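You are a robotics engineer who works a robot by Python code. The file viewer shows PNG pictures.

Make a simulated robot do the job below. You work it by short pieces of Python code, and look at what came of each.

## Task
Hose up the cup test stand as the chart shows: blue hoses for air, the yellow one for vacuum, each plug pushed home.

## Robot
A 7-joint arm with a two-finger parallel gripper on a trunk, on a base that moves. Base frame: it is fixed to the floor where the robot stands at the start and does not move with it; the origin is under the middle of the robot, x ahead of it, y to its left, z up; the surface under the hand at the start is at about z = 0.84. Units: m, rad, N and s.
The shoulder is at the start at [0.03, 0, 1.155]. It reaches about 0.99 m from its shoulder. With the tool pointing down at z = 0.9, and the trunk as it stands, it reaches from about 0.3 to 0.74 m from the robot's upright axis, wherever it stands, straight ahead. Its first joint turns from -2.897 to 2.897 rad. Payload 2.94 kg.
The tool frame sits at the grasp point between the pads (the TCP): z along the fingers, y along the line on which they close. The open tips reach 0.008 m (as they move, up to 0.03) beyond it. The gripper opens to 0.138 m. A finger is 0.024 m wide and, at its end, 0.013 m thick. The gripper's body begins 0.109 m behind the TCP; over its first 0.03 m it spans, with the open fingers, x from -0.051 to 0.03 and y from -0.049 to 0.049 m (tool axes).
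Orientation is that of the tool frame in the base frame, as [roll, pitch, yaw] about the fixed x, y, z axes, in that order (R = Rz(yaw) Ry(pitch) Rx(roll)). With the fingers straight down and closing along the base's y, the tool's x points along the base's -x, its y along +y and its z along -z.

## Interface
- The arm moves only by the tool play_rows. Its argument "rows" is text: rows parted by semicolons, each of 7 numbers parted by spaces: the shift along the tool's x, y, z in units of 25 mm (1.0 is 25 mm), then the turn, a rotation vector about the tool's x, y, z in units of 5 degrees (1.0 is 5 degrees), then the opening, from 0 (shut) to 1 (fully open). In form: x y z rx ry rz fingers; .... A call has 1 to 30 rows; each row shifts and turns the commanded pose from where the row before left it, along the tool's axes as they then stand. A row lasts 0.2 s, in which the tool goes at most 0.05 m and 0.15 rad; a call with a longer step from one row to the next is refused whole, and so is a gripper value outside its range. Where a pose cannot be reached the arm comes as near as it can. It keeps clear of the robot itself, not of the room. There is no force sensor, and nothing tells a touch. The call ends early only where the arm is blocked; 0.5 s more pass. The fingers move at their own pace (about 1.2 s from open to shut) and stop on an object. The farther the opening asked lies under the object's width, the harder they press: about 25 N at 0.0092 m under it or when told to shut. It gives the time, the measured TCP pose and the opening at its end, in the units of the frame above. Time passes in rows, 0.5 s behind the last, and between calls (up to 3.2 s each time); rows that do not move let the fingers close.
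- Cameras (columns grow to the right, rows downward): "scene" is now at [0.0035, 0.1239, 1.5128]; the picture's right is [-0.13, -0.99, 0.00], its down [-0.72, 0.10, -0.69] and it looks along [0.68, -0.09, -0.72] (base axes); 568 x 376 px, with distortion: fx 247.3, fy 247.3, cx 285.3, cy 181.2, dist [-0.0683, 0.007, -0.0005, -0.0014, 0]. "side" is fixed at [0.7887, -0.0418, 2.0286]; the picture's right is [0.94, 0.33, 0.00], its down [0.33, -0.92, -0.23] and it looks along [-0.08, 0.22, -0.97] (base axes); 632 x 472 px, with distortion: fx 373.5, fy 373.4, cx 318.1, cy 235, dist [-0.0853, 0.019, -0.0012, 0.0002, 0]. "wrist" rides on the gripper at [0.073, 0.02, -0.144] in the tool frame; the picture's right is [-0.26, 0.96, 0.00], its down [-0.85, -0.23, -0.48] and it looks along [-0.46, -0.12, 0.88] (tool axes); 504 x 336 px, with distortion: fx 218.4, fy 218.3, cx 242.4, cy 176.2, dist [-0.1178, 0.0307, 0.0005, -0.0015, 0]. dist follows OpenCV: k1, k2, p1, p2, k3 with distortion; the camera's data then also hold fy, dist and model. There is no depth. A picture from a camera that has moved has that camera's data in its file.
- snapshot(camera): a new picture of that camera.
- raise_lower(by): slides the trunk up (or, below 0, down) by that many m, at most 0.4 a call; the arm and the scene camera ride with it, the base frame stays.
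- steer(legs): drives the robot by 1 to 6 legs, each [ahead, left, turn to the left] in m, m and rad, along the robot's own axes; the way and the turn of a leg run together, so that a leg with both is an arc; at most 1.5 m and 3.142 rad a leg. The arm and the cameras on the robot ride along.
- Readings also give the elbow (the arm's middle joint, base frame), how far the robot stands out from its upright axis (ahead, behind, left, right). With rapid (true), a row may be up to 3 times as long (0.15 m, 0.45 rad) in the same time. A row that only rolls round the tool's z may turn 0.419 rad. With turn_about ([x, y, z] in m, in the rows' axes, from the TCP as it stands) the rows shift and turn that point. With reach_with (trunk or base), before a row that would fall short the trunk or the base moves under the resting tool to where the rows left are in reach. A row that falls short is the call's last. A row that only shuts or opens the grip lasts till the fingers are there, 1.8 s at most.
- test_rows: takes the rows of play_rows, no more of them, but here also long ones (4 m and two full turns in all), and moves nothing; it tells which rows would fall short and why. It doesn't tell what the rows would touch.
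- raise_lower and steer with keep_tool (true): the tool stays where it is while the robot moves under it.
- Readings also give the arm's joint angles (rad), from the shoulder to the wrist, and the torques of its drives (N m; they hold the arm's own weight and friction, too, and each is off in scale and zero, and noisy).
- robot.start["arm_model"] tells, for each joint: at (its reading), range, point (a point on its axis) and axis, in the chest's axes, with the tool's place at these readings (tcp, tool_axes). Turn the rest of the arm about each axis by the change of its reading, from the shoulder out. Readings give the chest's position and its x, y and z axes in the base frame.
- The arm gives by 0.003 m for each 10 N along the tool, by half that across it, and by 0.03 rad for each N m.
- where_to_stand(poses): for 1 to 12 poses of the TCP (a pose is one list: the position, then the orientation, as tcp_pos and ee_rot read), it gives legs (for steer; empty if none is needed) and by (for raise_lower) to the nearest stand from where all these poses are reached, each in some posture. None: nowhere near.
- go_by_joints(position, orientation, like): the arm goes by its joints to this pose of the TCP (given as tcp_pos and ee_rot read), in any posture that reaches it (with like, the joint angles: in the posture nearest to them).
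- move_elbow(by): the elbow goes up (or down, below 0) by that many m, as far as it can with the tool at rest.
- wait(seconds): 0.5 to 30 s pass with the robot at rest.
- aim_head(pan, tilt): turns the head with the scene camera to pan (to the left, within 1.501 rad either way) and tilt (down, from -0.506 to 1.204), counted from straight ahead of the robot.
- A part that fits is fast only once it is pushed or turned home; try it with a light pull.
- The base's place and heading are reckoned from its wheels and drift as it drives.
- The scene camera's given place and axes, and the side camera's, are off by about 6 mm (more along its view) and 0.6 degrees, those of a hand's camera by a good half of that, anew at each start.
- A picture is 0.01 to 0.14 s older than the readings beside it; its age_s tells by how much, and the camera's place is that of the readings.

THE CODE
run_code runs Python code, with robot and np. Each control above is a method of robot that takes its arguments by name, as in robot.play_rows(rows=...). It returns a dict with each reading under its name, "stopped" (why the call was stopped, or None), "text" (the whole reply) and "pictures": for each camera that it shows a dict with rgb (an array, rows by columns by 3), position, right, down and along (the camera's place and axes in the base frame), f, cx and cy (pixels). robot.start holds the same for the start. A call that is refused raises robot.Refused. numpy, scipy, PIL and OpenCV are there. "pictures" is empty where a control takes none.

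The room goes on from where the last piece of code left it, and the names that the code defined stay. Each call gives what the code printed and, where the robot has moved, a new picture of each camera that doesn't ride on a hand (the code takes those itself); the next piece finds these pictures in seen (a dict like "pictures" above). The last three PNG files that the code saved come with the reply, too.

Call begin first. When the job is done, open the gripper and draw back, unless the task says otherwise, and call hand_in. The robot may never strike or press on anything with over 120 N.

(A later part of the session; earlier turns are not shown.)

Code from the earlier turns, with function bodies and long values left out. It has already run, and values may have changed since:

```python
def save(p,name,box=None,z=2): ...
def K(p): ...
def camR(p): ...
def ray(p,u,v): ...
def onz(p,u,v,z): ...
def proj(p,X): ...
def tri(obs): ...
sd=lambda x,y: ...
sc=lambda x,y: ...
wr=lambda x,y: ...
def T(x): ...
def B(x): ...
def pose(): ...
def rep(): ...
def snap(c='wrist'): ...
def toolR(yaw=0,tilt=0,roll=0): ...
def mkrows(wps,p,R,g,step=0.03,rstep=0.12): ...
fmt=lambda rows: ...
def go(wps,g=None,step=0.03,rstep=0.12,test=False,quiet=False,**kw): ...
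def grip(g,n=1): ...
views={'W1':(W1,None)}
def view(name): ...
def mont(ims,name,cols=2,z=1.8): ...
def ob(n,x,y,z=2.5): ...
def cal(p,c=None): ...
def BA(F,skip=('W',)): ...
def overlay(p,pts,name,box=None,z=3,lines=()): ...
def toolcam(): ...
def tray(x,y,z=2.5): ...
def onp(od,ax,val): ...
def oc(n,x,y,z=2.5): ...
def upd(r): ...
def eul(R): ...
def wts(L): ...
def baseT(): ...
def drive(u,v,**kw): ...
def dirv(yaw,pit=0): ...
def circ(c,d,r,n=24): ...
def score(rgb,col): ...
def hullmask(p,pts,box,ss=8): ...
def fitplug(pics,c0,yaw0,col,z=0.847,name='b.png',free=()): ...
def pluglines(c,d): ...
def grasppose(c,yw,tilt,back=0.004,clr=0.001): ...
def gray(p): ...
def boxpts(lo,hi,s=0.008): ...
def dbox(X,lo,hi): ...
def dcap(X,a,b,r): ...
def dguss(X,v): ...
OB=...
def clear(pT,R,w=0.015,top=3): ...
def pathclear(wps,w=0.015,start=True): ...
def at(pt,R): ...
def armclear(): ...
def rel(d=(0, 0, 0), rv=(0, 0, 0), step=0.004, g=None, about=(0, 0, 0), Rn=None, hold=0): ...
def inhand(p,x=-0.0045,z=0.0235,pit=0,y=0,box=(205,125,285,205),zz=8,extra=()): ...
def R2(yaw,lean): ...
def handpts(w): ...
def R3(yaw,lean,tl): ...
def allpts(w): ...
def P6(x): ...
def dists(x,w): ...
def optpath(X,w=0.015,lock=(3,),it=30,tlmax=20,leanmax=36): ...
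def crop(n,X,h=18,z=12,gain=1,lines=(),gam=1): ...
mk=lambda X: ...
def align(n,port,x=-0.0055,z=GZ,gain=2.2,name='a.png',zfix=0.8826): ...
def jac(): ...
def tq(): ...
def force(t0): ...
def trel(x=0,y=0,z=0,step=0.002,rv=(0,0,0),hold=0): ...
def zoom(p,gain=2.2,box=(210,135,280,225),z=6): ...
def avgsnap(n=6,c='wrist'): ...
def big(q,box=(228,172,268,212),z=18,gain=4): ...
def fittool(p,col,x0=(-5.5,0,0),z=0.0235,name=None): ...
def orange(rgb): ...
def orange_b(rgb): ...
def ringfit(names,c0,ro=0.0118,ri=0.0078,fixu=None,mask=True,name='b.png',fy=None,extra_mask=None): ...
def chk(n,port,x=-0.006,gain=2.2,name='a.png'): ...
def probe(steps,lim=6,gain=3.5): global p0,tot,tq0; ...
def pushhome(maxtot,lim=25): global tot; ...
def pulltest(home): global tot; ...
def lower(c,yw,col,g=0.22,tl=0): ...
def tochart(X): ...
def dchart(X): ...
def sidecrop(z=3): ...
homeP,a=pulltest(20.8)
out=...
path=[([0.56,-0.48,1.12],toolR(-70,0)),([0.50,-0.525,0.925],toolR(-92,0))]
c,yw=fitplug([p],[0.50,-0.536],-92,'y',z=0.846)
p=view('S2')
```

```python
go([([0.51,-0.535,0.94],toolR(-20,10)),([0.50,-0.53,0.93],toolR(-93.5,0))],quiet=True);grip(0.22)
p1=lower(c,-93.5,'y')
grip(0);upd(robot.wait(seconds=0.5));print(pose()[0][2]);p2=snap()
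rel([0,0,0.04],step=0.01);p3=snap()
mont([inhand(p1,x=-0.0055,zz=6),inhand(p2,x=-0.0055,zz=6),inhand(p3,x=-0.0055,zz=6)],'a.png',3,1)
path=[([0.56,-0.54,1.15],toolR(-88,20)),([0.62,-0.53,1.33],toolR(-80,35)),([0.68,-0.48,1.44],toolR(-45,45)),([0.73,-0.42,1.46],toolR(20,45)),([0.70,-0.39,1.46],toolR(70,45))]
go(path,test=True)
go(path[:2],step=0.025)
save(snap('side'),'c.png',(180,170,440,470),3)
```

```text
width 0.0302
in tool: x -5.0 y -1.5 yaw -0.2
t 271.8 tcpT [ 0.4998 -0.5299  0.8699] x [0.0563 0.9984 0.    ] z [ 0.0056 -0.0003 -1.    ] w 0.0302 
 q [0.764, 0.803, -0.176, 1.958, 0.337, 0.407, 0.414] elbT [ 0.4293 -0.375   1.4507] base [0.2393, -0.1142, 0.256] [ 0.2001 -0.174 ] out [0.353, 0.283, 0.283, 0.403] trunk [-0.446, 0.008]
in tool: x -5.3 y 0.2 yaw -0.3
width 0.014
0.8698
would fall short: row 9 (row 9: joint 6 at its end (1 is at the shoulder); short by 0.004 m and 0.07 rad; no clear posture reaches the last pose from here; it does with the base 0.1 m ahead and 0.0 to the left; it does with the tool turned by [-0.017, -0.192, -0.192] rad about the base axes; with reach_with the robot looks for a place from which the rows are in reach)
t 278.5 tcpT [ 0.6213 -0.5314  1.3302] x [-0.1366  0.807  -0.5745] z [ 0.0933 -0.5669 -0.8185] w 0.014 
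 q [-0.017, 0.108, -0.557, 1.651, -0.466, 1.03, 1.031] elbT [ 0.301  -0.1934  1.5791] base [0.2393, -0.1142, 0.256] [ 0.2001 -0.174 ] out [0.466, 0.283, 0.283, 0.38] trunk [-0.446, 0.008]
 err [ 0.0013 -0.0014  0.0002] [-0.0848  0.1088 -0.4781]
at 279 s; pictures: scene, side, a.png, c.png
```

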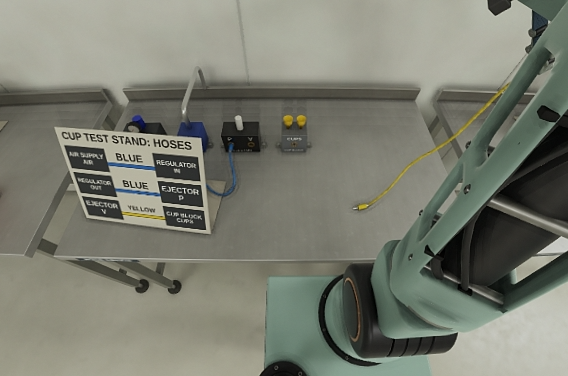

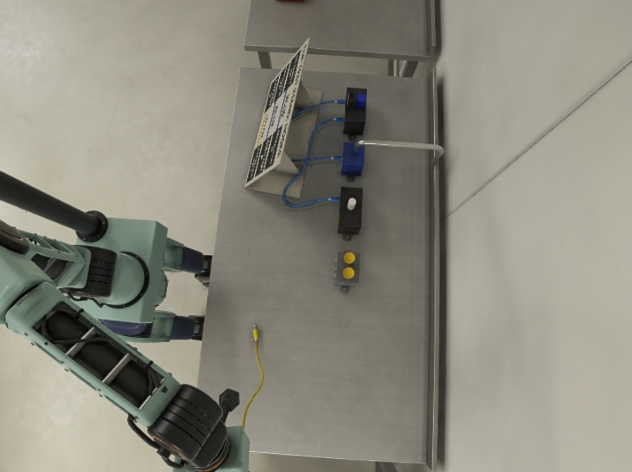

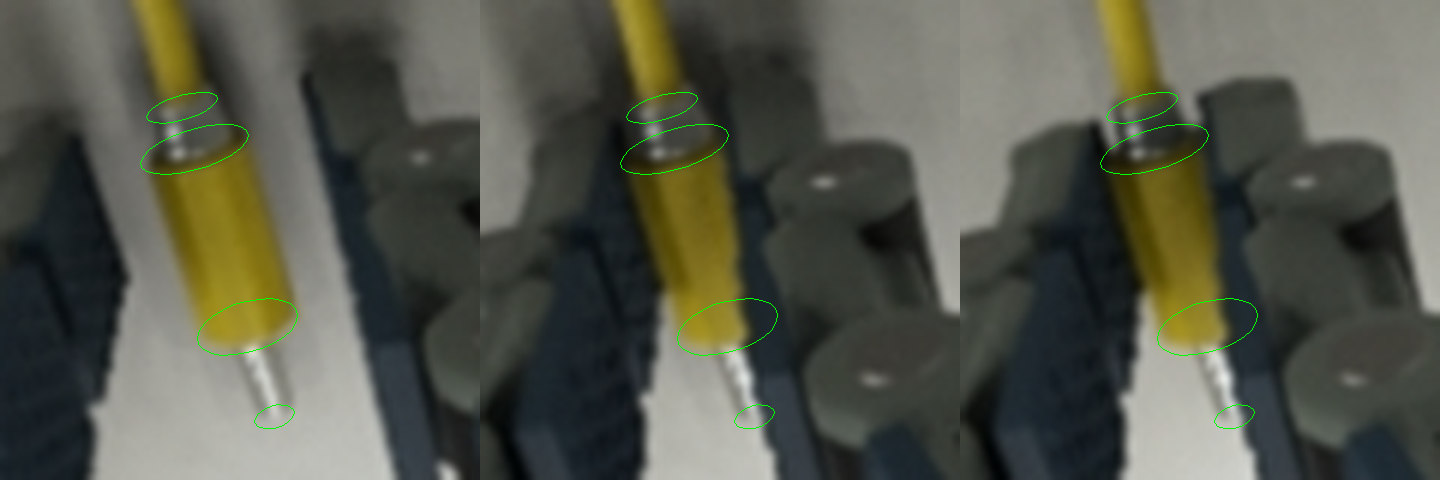

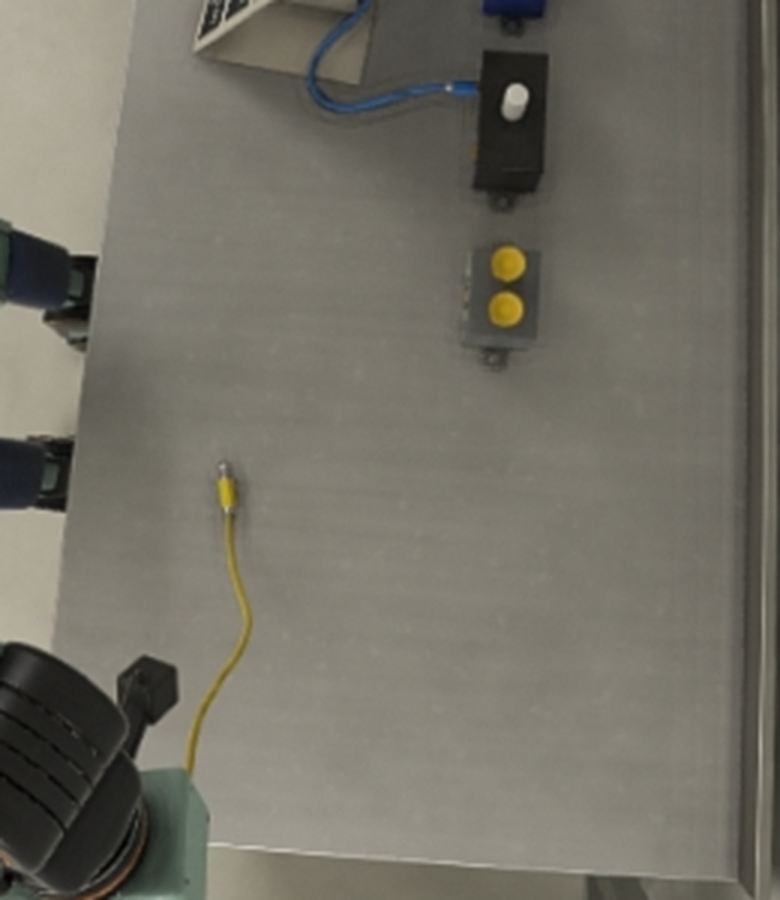

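```python
path=[([0.68,-0.55,1.42],toolR(-60,45)),([0.75,-0.52,1.44],toolR(-15,50)),([0.75,-0.43,1.44],toolR(30,50))]
path2=[([0.74,-0.30,1.36],toolR(50,45)),([0.73,-0.15,1.22],toolR(60,30)),([0.72,-0.03,1.06],toolR(55,15))]
go(path+path2,test=True)
go(path,step=0.02,rstep=0.07);upd(robot.wait(seconds=1.5))
save(snap('side'),'c.png',(180,170,440,470),3)
```

```text
every row is in reach
t 285.1 tcpT [ 0.7483 -0.4324  1.4396] x [-0.5582 -0.3182 -0.7663] z [ 0.6619  0.386  -0.6425] w 0.014 
 q [0.574, 0.342, -0.335, 1.168, 0.974, 1.51, -1.412] elbT [ 0.3497 -0.2653  1.5548] base [0.2393, -0.1142, 0.256] [ 0.2001 -0.174 ] out [0.588, 0.283, 0.283, 0.415] trunk [-0.446, 0.008]
 err [-0.0017 -0.0024 -0.0004] [0.2521 0.1224 0.0163]
at 287 s; pictures: scene, side, c.png
```

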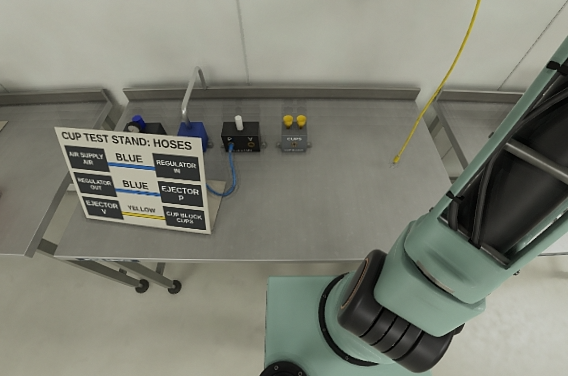

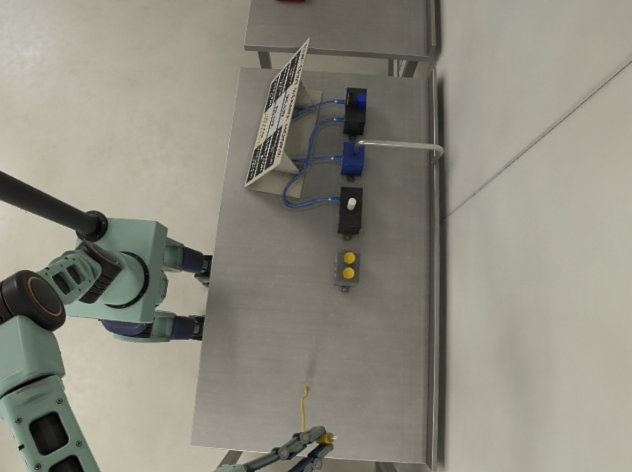

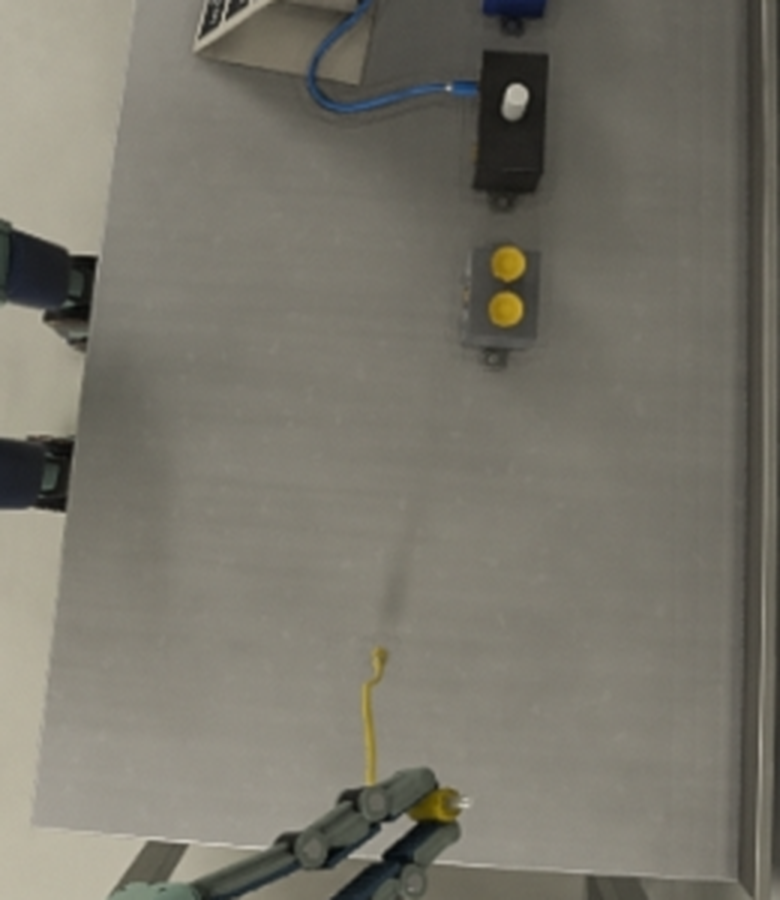

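```python
path=[([0.72,-0.515,1.44],toolR(20,50))]
path2=[([0.715,-0.49,1.415],toolR(25,50)),([0.71,-0.33,1.37],toolR(50,45)),([0.71,-0.19,1.29],toolR(60,35)),([0.705,-0.08,1.19],toolR(60,25)),([0.705,0.0,1.07],toolR(55,12))]
pathclear(path+path2);go(path+path2,test=True)
go(path,step=0.012,quiet=True);upd(robot.wait(seconds=2))
go(path2,step=0.018,rstep=0.07)
save(snap('side'),'c.png',(180,170,440,470),3)
```

```text
[ 0.72  -0.515  1.44 ] [(0.5237, 'fing', 'cups'), (0.5437, 'plug', 'cups'), (0.5639, 'fing', 'cupb'), (0.572, 'fing', 'table')]
[ 0.715 -0.49   1.415] [(0.5427, 'fing', 'cups'), (0.5472, 'fing', 'table'), (0.5611, 'plug', 'cups'), (0.57, 'plug', 'table')]
[ 0.71 -0.33  1.37] [(0.4221, 'fing', 'cups'), (0.4317, 'plug', 'cups'), (0.4623, 'fing', 'cupb'), (0.4743, 'plug', 'cupb')]
[ 0.71 -0.19  1.29] [(0.301, 'fing', 'cups'), (0.3113, 'plug', 'cups'), (0.3455, 'fing', 'cupb'), (0.357, 'plug', 'cupb')]
[ 0.705 -0.08   1.19 ] [(0.1995, 'fing', 'cups'), (0.2112, 'plug', 'cups'), (0.2313, 'fing', 'chart'), (0.2362, 'plug', 'chart')]
[0.705 0.    1.07 ] [(0.1083, 'fing', 'cups'), (0.1212, 'plug', 'cups'), (0.1357, 'fing', 'cupb'), (0.1393, 'fing', 'ej')]
every row is in reach
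t 300.3 tcpT [0.7081 0.003  1.0709] x [-0.5577 -0.8019 -0.2143] z [ 0.127   0.1728 -0.9767] w 0.014 
 q [-0.318, 0.41, -0.021, 1.88, 0.22, 0.691, -0.836] elbT [ 0.3973 -0.1228  1.5421] base [0.2393, -0.1142, 0.256] [ 0.2001 -0.174 ] out [0.545, 0.283, 0.283, 0.283] trunk [-0.446, 0.008]
 err [0.0031 0.003  0.0009] [ 0.129 -0.472  0.112]
at 300 s; pictures: scene, side, c.png
```

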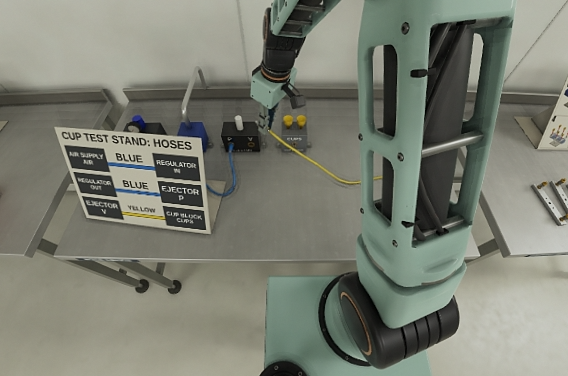

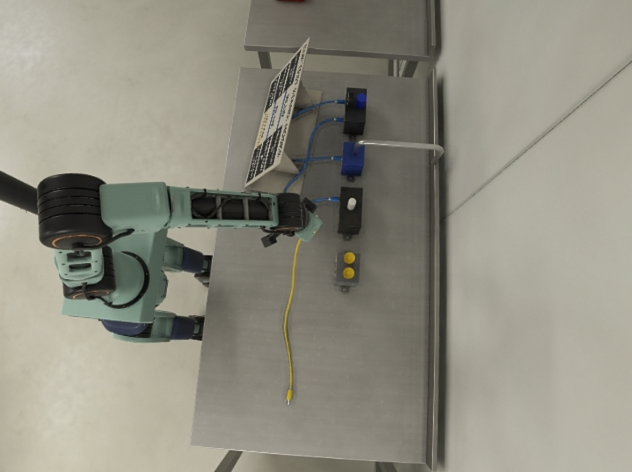

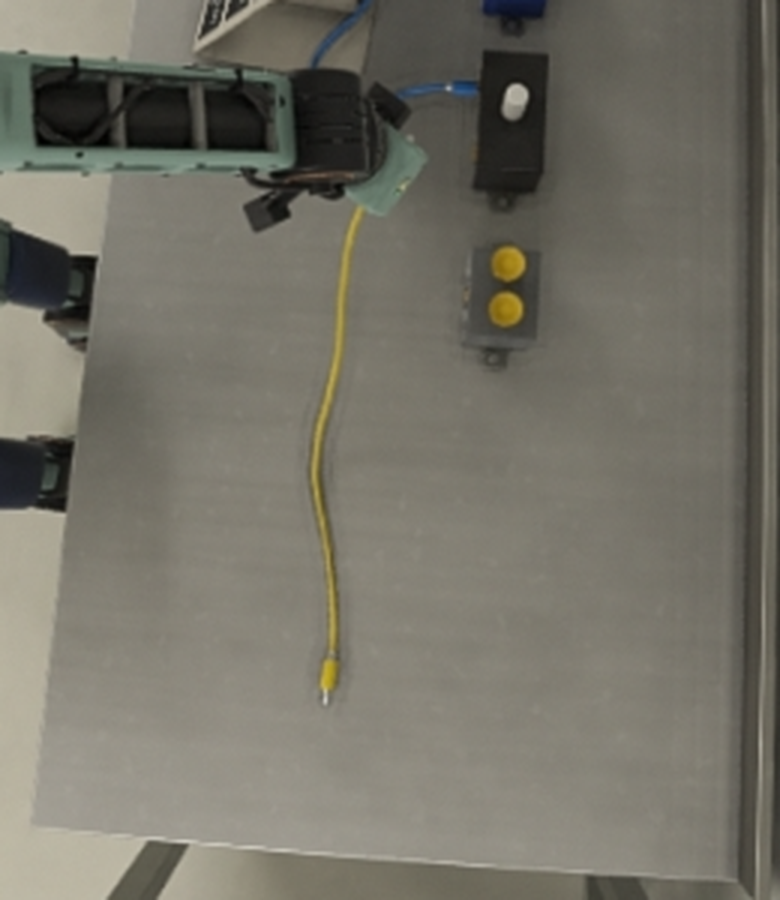

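```python
path=[P6(np.array(x,float)) for x in [[715,25,960,30,0,-5],[720,10,905,5,0,-10],[738,5,886,-5,0,0]]]
pathclear(path)
for i,w_ in enumerate(path): go(w_,step=0.012,rstep=0.08,quiet=True);view('V%d'%i)
rep()
Vp=ringfit(['V0','V1','V2'],[.790,.075,.884],name='b.png')
Cp=ringfit(['V0','V1','V2'],[.788,-.08,.884],name='c.png')
save(views['V2'][0],'a.png',None,2)
```

```text
[0.713 0.025 0.983] [(0.0568, 'plug', 'ej'), (0.0724, 'fing', 'ej'), (0.0796, 'fing', 'cupb'), (0.0817, 'fing', 'cups')]
[0.716 0.01  0.928] [(0.0456, 'plug', 'ej'), (0.0572, 'fing', 'table'), (0.0573, 'plug', 'cupb'), (0.061, 'plug', 'table')]
[0.738 0.005 0.91 ] [(0.0377, 'plug', 'cupb'), (0.0384, 'fing', 'ej'), (0.0385, 'plug', 'table'), (0.0405, 'fing', 'table')]
t 305.1 tcpT [0.7362 0.005  0.9101] x [-0.9966  0.0828  0.    ] z [ 0.0003  0.0036 -1.    ] w 0.014 
 q [-0.56, 0.876, -0.284, 1.623, 0.351, 0.689, 0.166] elbT [ 0.4897 -0.0296  1.4305] base [0.2393, -0.1142, 0.256] [ 0.2001 -0.174 ] out [0.585, 0.283, 0.283, 0.283] trunk [-0.446, 0.008]
numpy/lib/_function_base_impl.py:571: RuntimeWarning: Mean of empty slice.
  avg = a.mean(axis, **keepdims_kw)
numpy/_core/_methods.py:136: RuntimeWarning: invalid value encountered in divide
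  ret = um.true_divide(
numpy/lib/_function_base_impl.py:3057: RuntimeWarning: Degrees of freedom <= 0 for slice
  c = cov(x, y, rowvar, dtype=dtype)
numpy/lib/_function_base_impl.py:2914: RuntimeWarning: divide by zero encountered in divide
  c *= np.true_divide(1, fact)
numpy/lib/_function_base_impl.py:2914: RuntimeWarning: invalid value encountered in multiply
  c *= np.true_divide(1, fact)
['V0', 'V1', 'V2'] ring [0.79  0.075 0.884] cost nan
['V0', 'V1', 'V2'] ring [ 0.7888 -0.0815  0.8855] cost 0.56
at 305 s; pictures: scene, side, b.png, c.png, a.png
```

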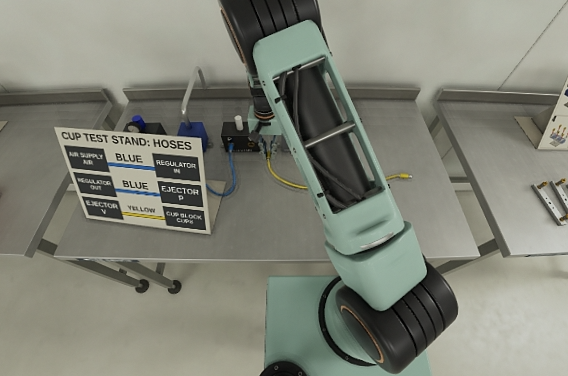

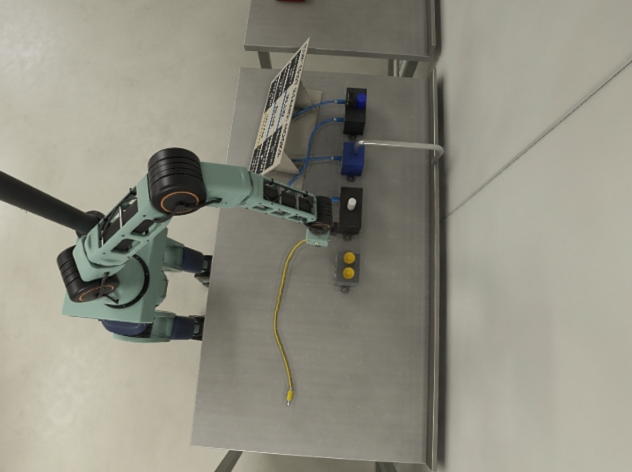

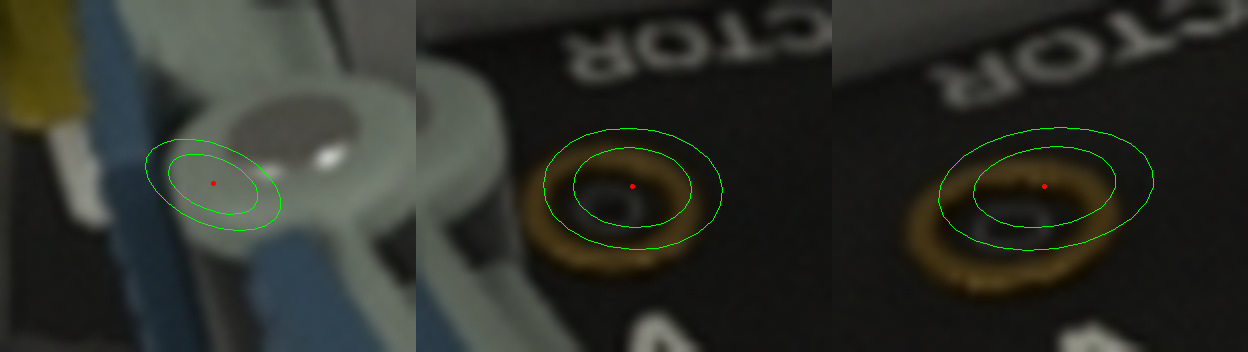

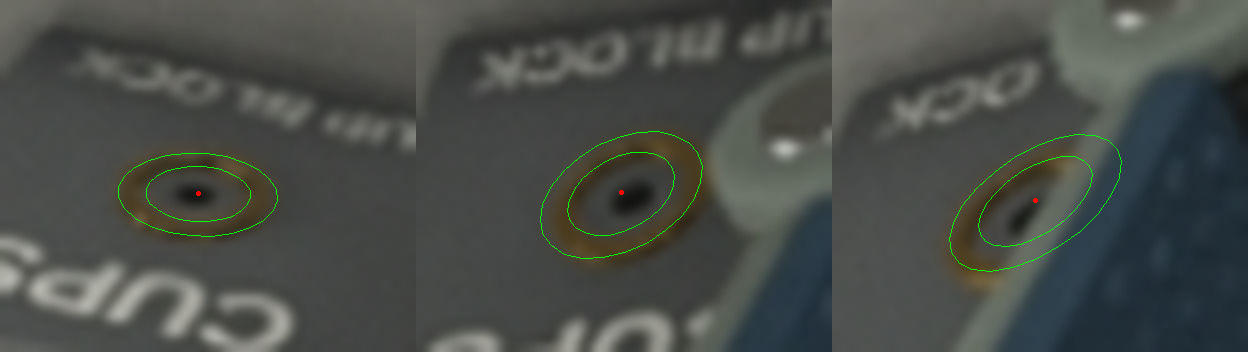

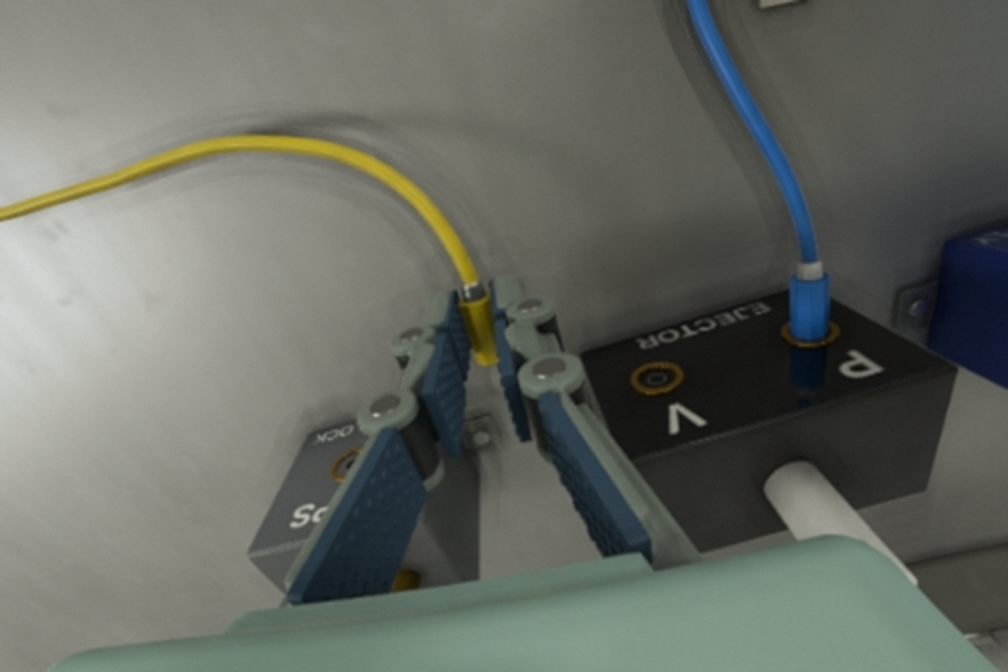

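```python
go(P6(np.array([745,5,950,-10,0,0.])),step=0.012,quiet=True);view('V3')
go(P6(np.array([735,15,895,-8,-15,-5.])),step=0.012,quiet=True);view('V4')
Vp=ringfit(['V1','V2','V3','V4'],[.792,.073,.884],name='b.png')
for n in ('V1','V2','V3','V4'): ringfit([n],Vp,fixu=Vp[0],name=None)
for n in ('V2',):
    a=T(onz(*oc(n,582,352,2),0.84));b=T(onz(*oc(n,790,291,2),0.84));print(a,b,np.degrees(np.arctan2(-(b-a)[0],(b-a)[1])))
    a=T(onz(*oc(n,632,459,2),0.927));b=T(onz(*oc(n,956,369,2),0.927));print(a,b,np.degrees(np.arctan2(-(b-a)[0],(b-a)[1])))
```

```text
['V1', 'V2', 'V3', 'V4'] ring [0.7939 0.0711 0.8833] cost 0.53
['V1'] ring [0.7939 0.0722 0.8831] cost 0.12
['V2'] ring [0.7939 0.0705 0.8835] cost 0.10
['V3'] ring [0.7939 0.0708 0.883 ] cost 0.16
['V4'] ring [0.7939 0.0713 0.8833] cost 0.11
[0.7955 0.044  0.84  ] [0.7983 0.1619 0.84  ] -1.3596428443173887
[0.7948 0.0458 0.927 ] [0.799 0.172 0.927] -1.941337570806675
at 308 s; pictures: scene, side, b.png
```

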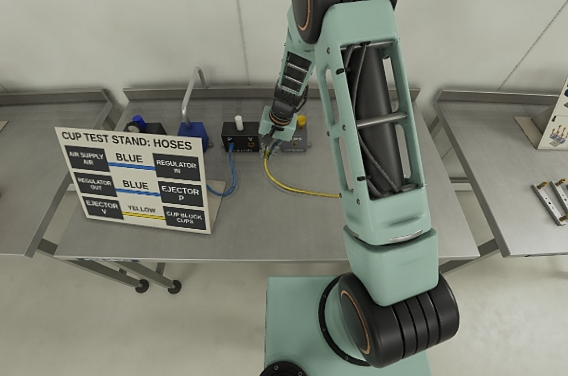

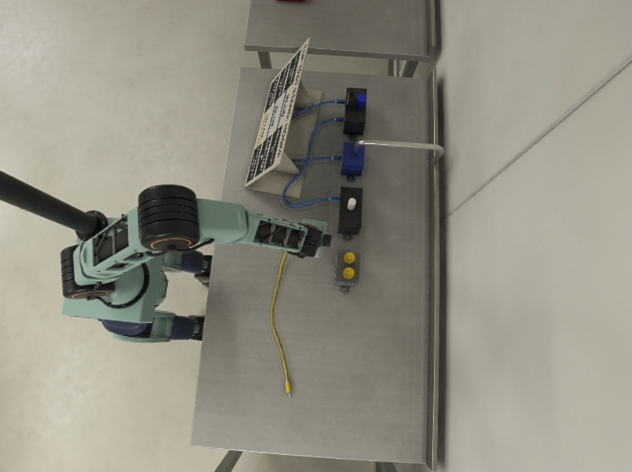

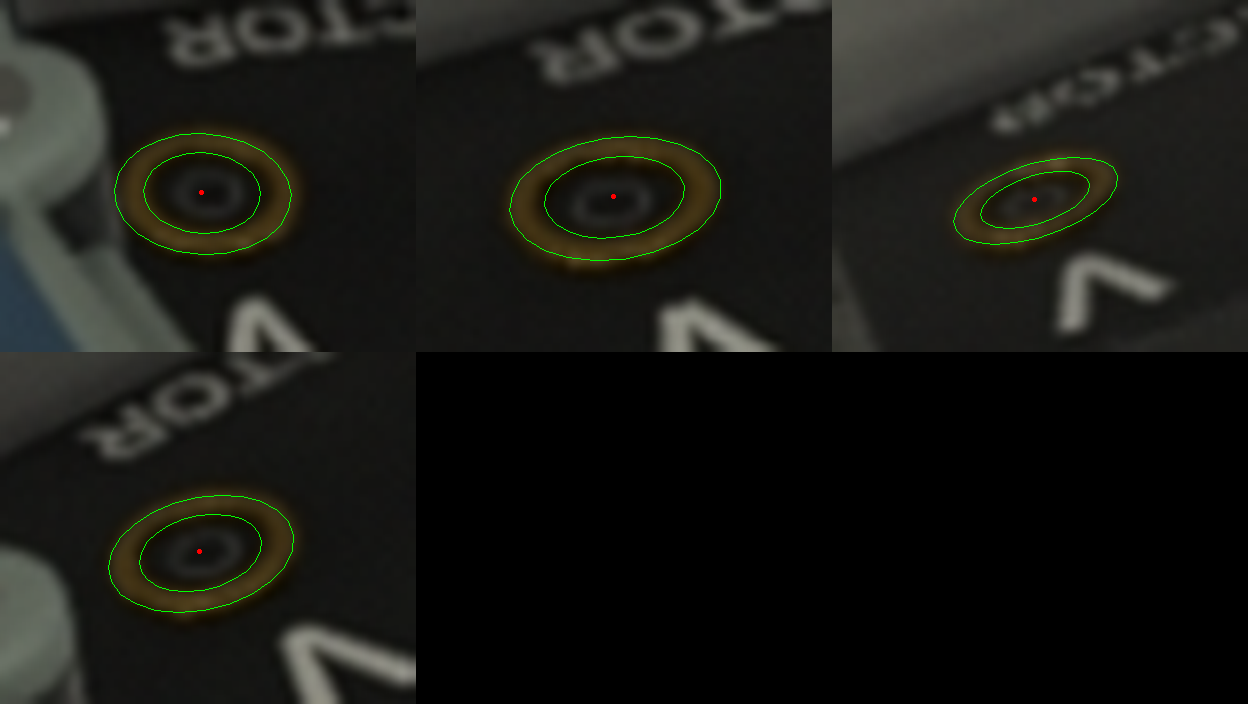

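```python
FY=-1.3;dn=dirv(FY);Vp=np.array([0.7936,0.0712,0.8836])
Rin=toolR(FY,0,0)
pre=(Vp-dn*(0.035+0.006)-T(Rin@[0,0.0004,0.0238]),Rin);pathclear([pre])
go([P6(np.array([745,55,886,-2,0,0.])),pre],step=0.008,rstep=0.06)
views['V5']=(avgsnap(3),pose());a,b=chk('V5',Vp,x=-0.005)
```

```text
[0.753 0.072 0.907] [(0.0048, 'plug', 'ej'), (0.0248, 'fing', 'ej'), (0.0364, 'plug', 'table'), (0.0384, 'fing', 'table')]
t 310.7 tcpT [0.7523 0.0722 0.9069] x [-0.9997  0.0249 -0.003 ] z [ 0.003  -0.0017 -1.    ] w 0.014 
 q [-0.66, 0.972, -0.311, 1.436, 0.36, 0.787, 0.23] elbT [0.4893 0.007  1.4028] base [0.2393, -0.1142, 0.256] [ 0.2001 -0.174 ] out [0.6, 0.283, 0.303, 0.283] trunk [-0.446, 0.008]
 err [-0.0003  0.0004 -0.0005] [-0.0953 -0.1697 -0.1287]
['V5'] ring [0.7936 0.0707 0.8845] cost 0.09
 ring in tool (u fixed) [-39.535   -0.0486  22.4374]  (z fixed) [-40.1685  -0.1615  23.3646] pix [251.3816 198.3642]
at 311 s; pictures: scene, side, a.png
```

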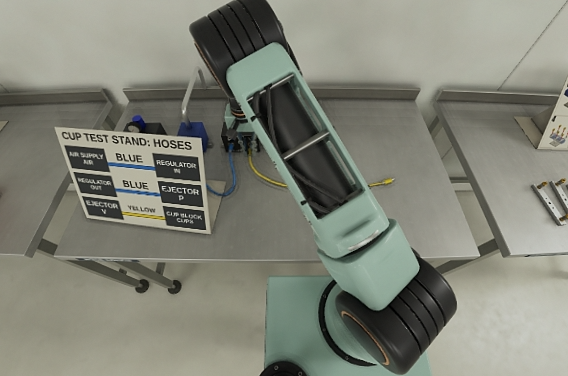

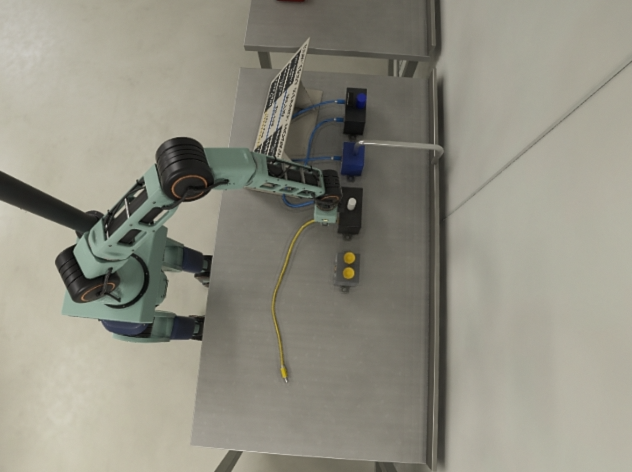

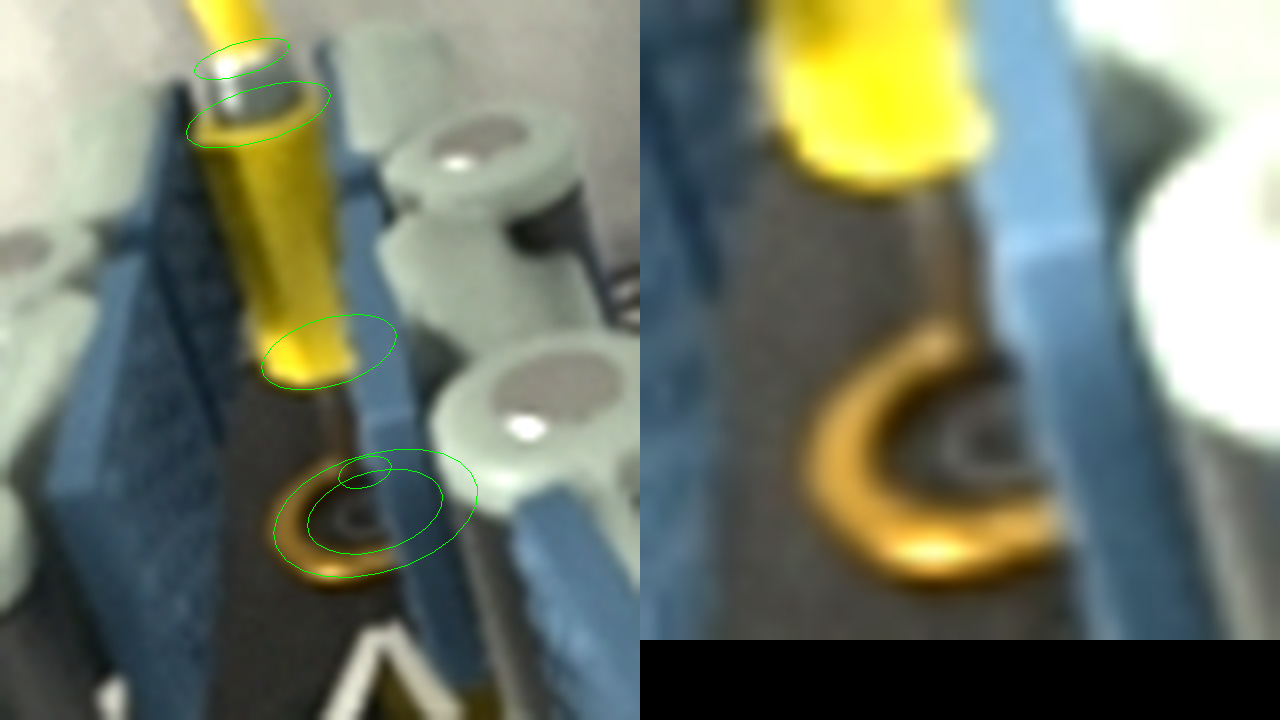

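```python
trel(y=-0.7,z=-1.2)
probe([4,3,2,2,2],lim=7)
```

```text
4 [ 5.0052 -0.6617  0.3   ] [-0.6  0.7  2. ]
7 [ 6.7341 -0.4147  0.4   ] [-0.6  0.8  1.8]
9 [ 9.3092 -1.2326  1.    ] [-1.6  0.7  3.1]
11 [ 9.4153  1.021  -0.9   ] [-3.7  0.7  2.8]
13 [11.7604 -0.252   0.1   ] [-5.4  1.1  3.5]
at 314 s; pictures: scene, side, a.png
```

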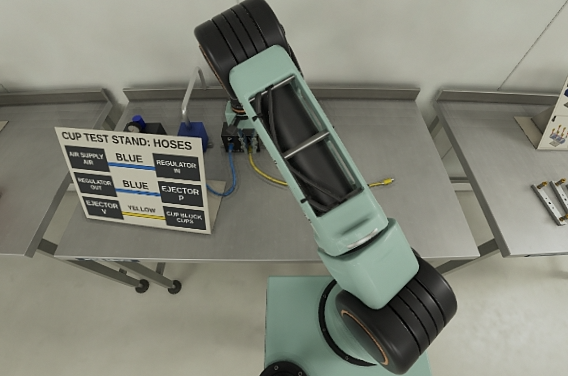

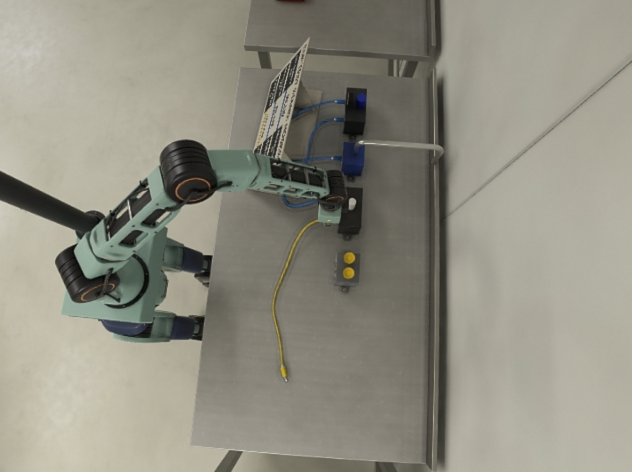

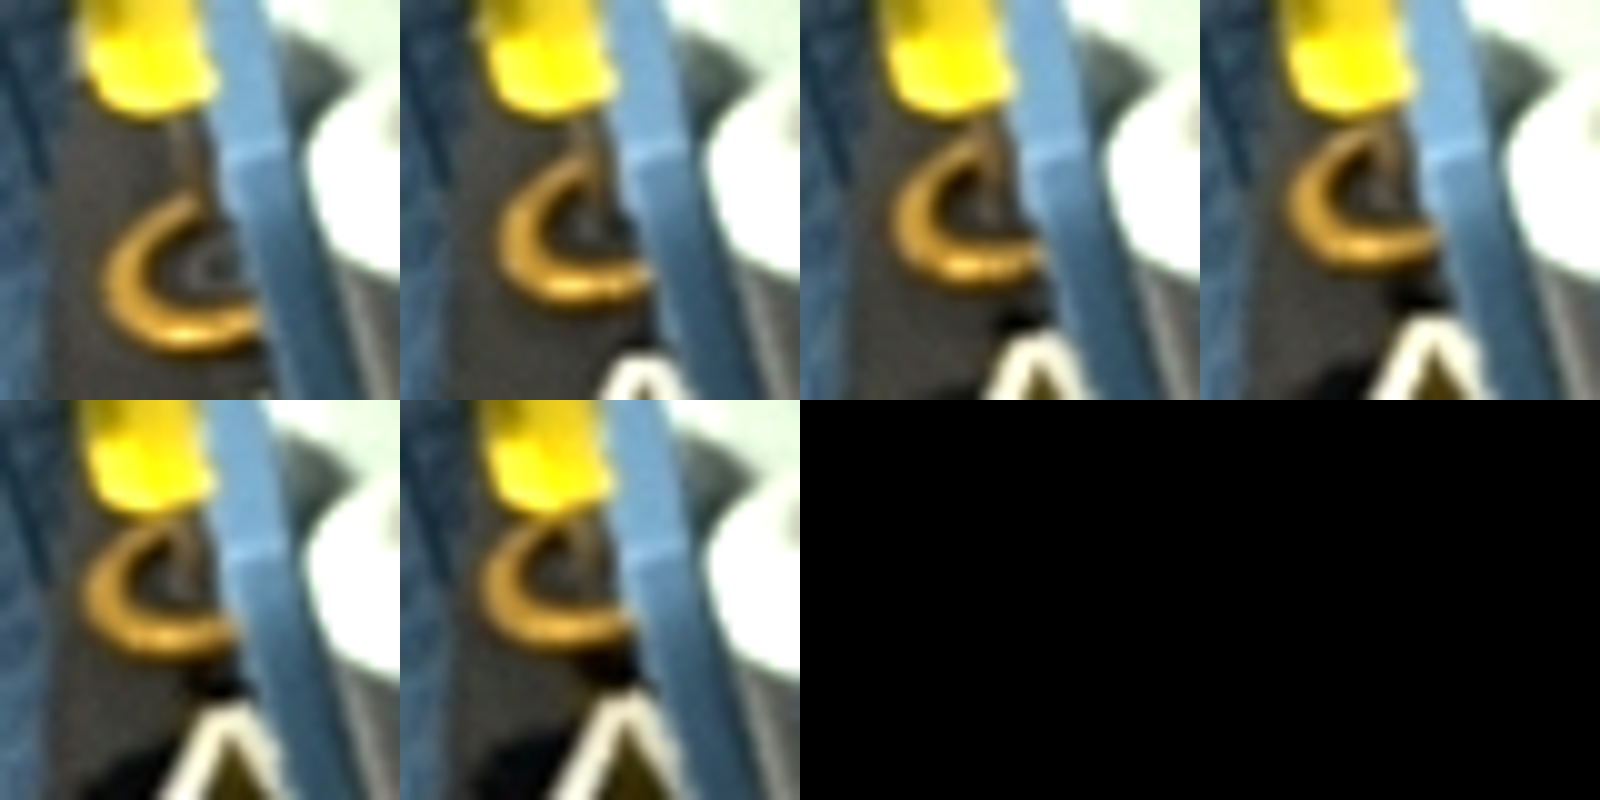

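```python
trel(z=-0.4)
pushhome(37,lim=23)
```

```text
15.5 [12.2584 -0.7014  1.7   ] [-4.6  0.9  3.4]
18.0 [16.3105 -0.6837  0.5   ] [-6.3  1.   3.7]
20.5 [16.819  -0.7209 -0.1   ] [-9.8  1.8  5. ]
23.0 [17.547  -0.7153  0.7   ] [-13.3   1.6   5.7]
25.5 [18.8314  0.1739  1.    ] [-16.1   1.8   7.1]
28.0 [22.1401 -1.3664  1.8   ] [-15.4   1.9   6.4]
30.5 [22.2364 -1.3931  1.8   ] [-19.9   2.5   8.2]
33.0 [22.3595 -1.3235  1.9   ] [-23.9   4.1   9. ]
at 318 s; pictures: scene, side, a.png
```

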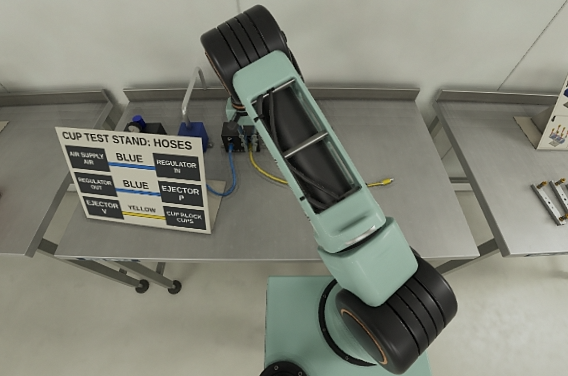

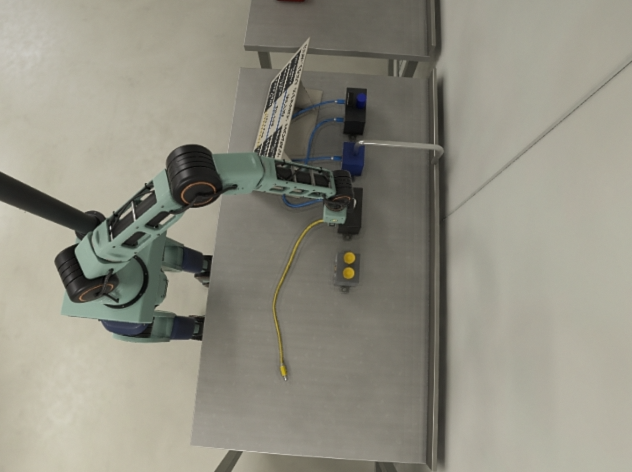

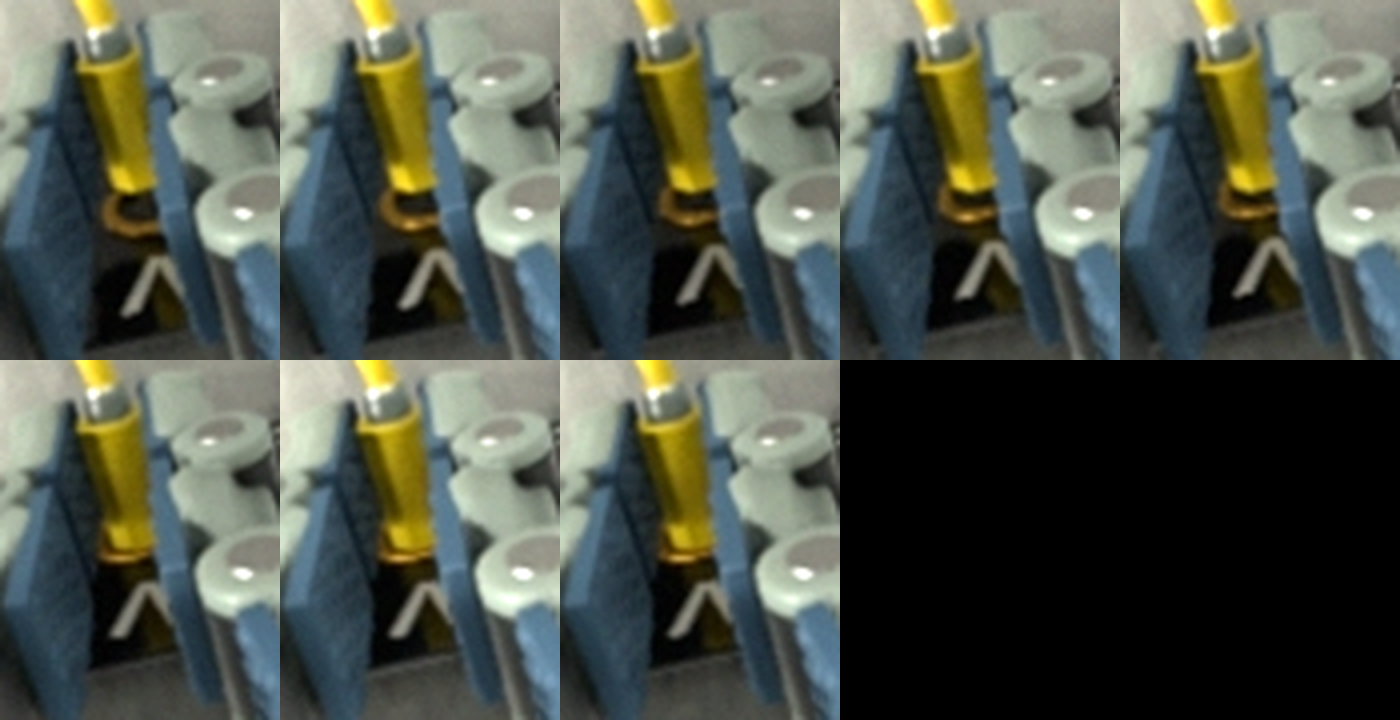

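```python
homeV,a=pulltest(22.0)
grip(0.22);p=avgsnap(3);mont([zoom(a,z=8,gain=1.6),zoom(p,z=8,gain=1.6)],'a.png',2,1)
out=[at(homeV+[-0.003,0,0.022],toolR(FY)),P6(np.array([760,60,960,0,0,0.])),P6(np.array([720,-60,1020,-10,0,0.]))]
pathclear(out,0.03)
go(out[:1],step=0.008,quiet=True);go(out[1:],step=0.02,quiet=True)
Sn=snap('side');c0=T(onz(Sn,283,371,0.847));print(c0)
go([([0.66,-0.3,1.02],toolR(-60,0)),([c0[0],c0[1]+0.012,0.925],toolR(-78,0))],g=0.3)
p=view('X1');save(p,'c.png',None,2)
c,yw=fitplug([p],c0[:2],-78,'y',z=0.846)
```

```text
rest [22.017 -1.436  1.4  ] [-3.8  0.   1.5]
pull [20.8177 -0.8959  0.2   ] [ 5.2 -0.8 -1.7]
rest [20.9408 -0.8262  0.3   ] [-2.3  0.4  2.4]
grip point [0.7737 0.071  0.8843]
width 0.0299
[0.771 0.071 0.93 ] [(0.0009, 'fing', 'ej'), (0.0229, 'fing', 'sil'), (0.0368, 'fing', 'hP'), (0.0386, 'fing', 'table')]
[0.76  0.06  0.983] [(0.0071, 'fing', 'ej'), (0.0284, 'fing', 'sil'), (0.0402, 'fing', 'hP'), (0.0608, 'fing', 'table')]
[ 0.72  -0.06   1.044] [(0.0346, 'fing', 'ej'), (0.0454, 'fing', 'sil'), (0.0577, 'fing', 'cups'), (0.0642, 'fing', 'cupb')]
[ 0.6529 -0.4038  0.847 ]
t 327.7 tcpT [ 0.6534 -0.3933  0.9261] x [-0.2111  0.9775 -0.004 ] z [-0.0027 -0.0047 -1.    ] w 0.0407 
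 q [0.0, 0.806, -0.588, 1.869, 0.684, 0.679, 0.344] elbT [ 0.5084 -0.1973  1.451 ] base [0.2393, -0.1142, 0.256] [ 0.2001 -0.174 ] out [0.51, 0.283, 0.283, 0.283] trunk [-0.446, 0.008]
 err [ 0.0004 -0.0015  0.0011] [-0.2672  0.1533  0.1851]
plug [ 0.6526 -0.3978  0.846 ] yaw -70.9 pitch 0.0 cost 77.5
at 328 s; pictures: scene, side, a.png, c.png, b.png
```

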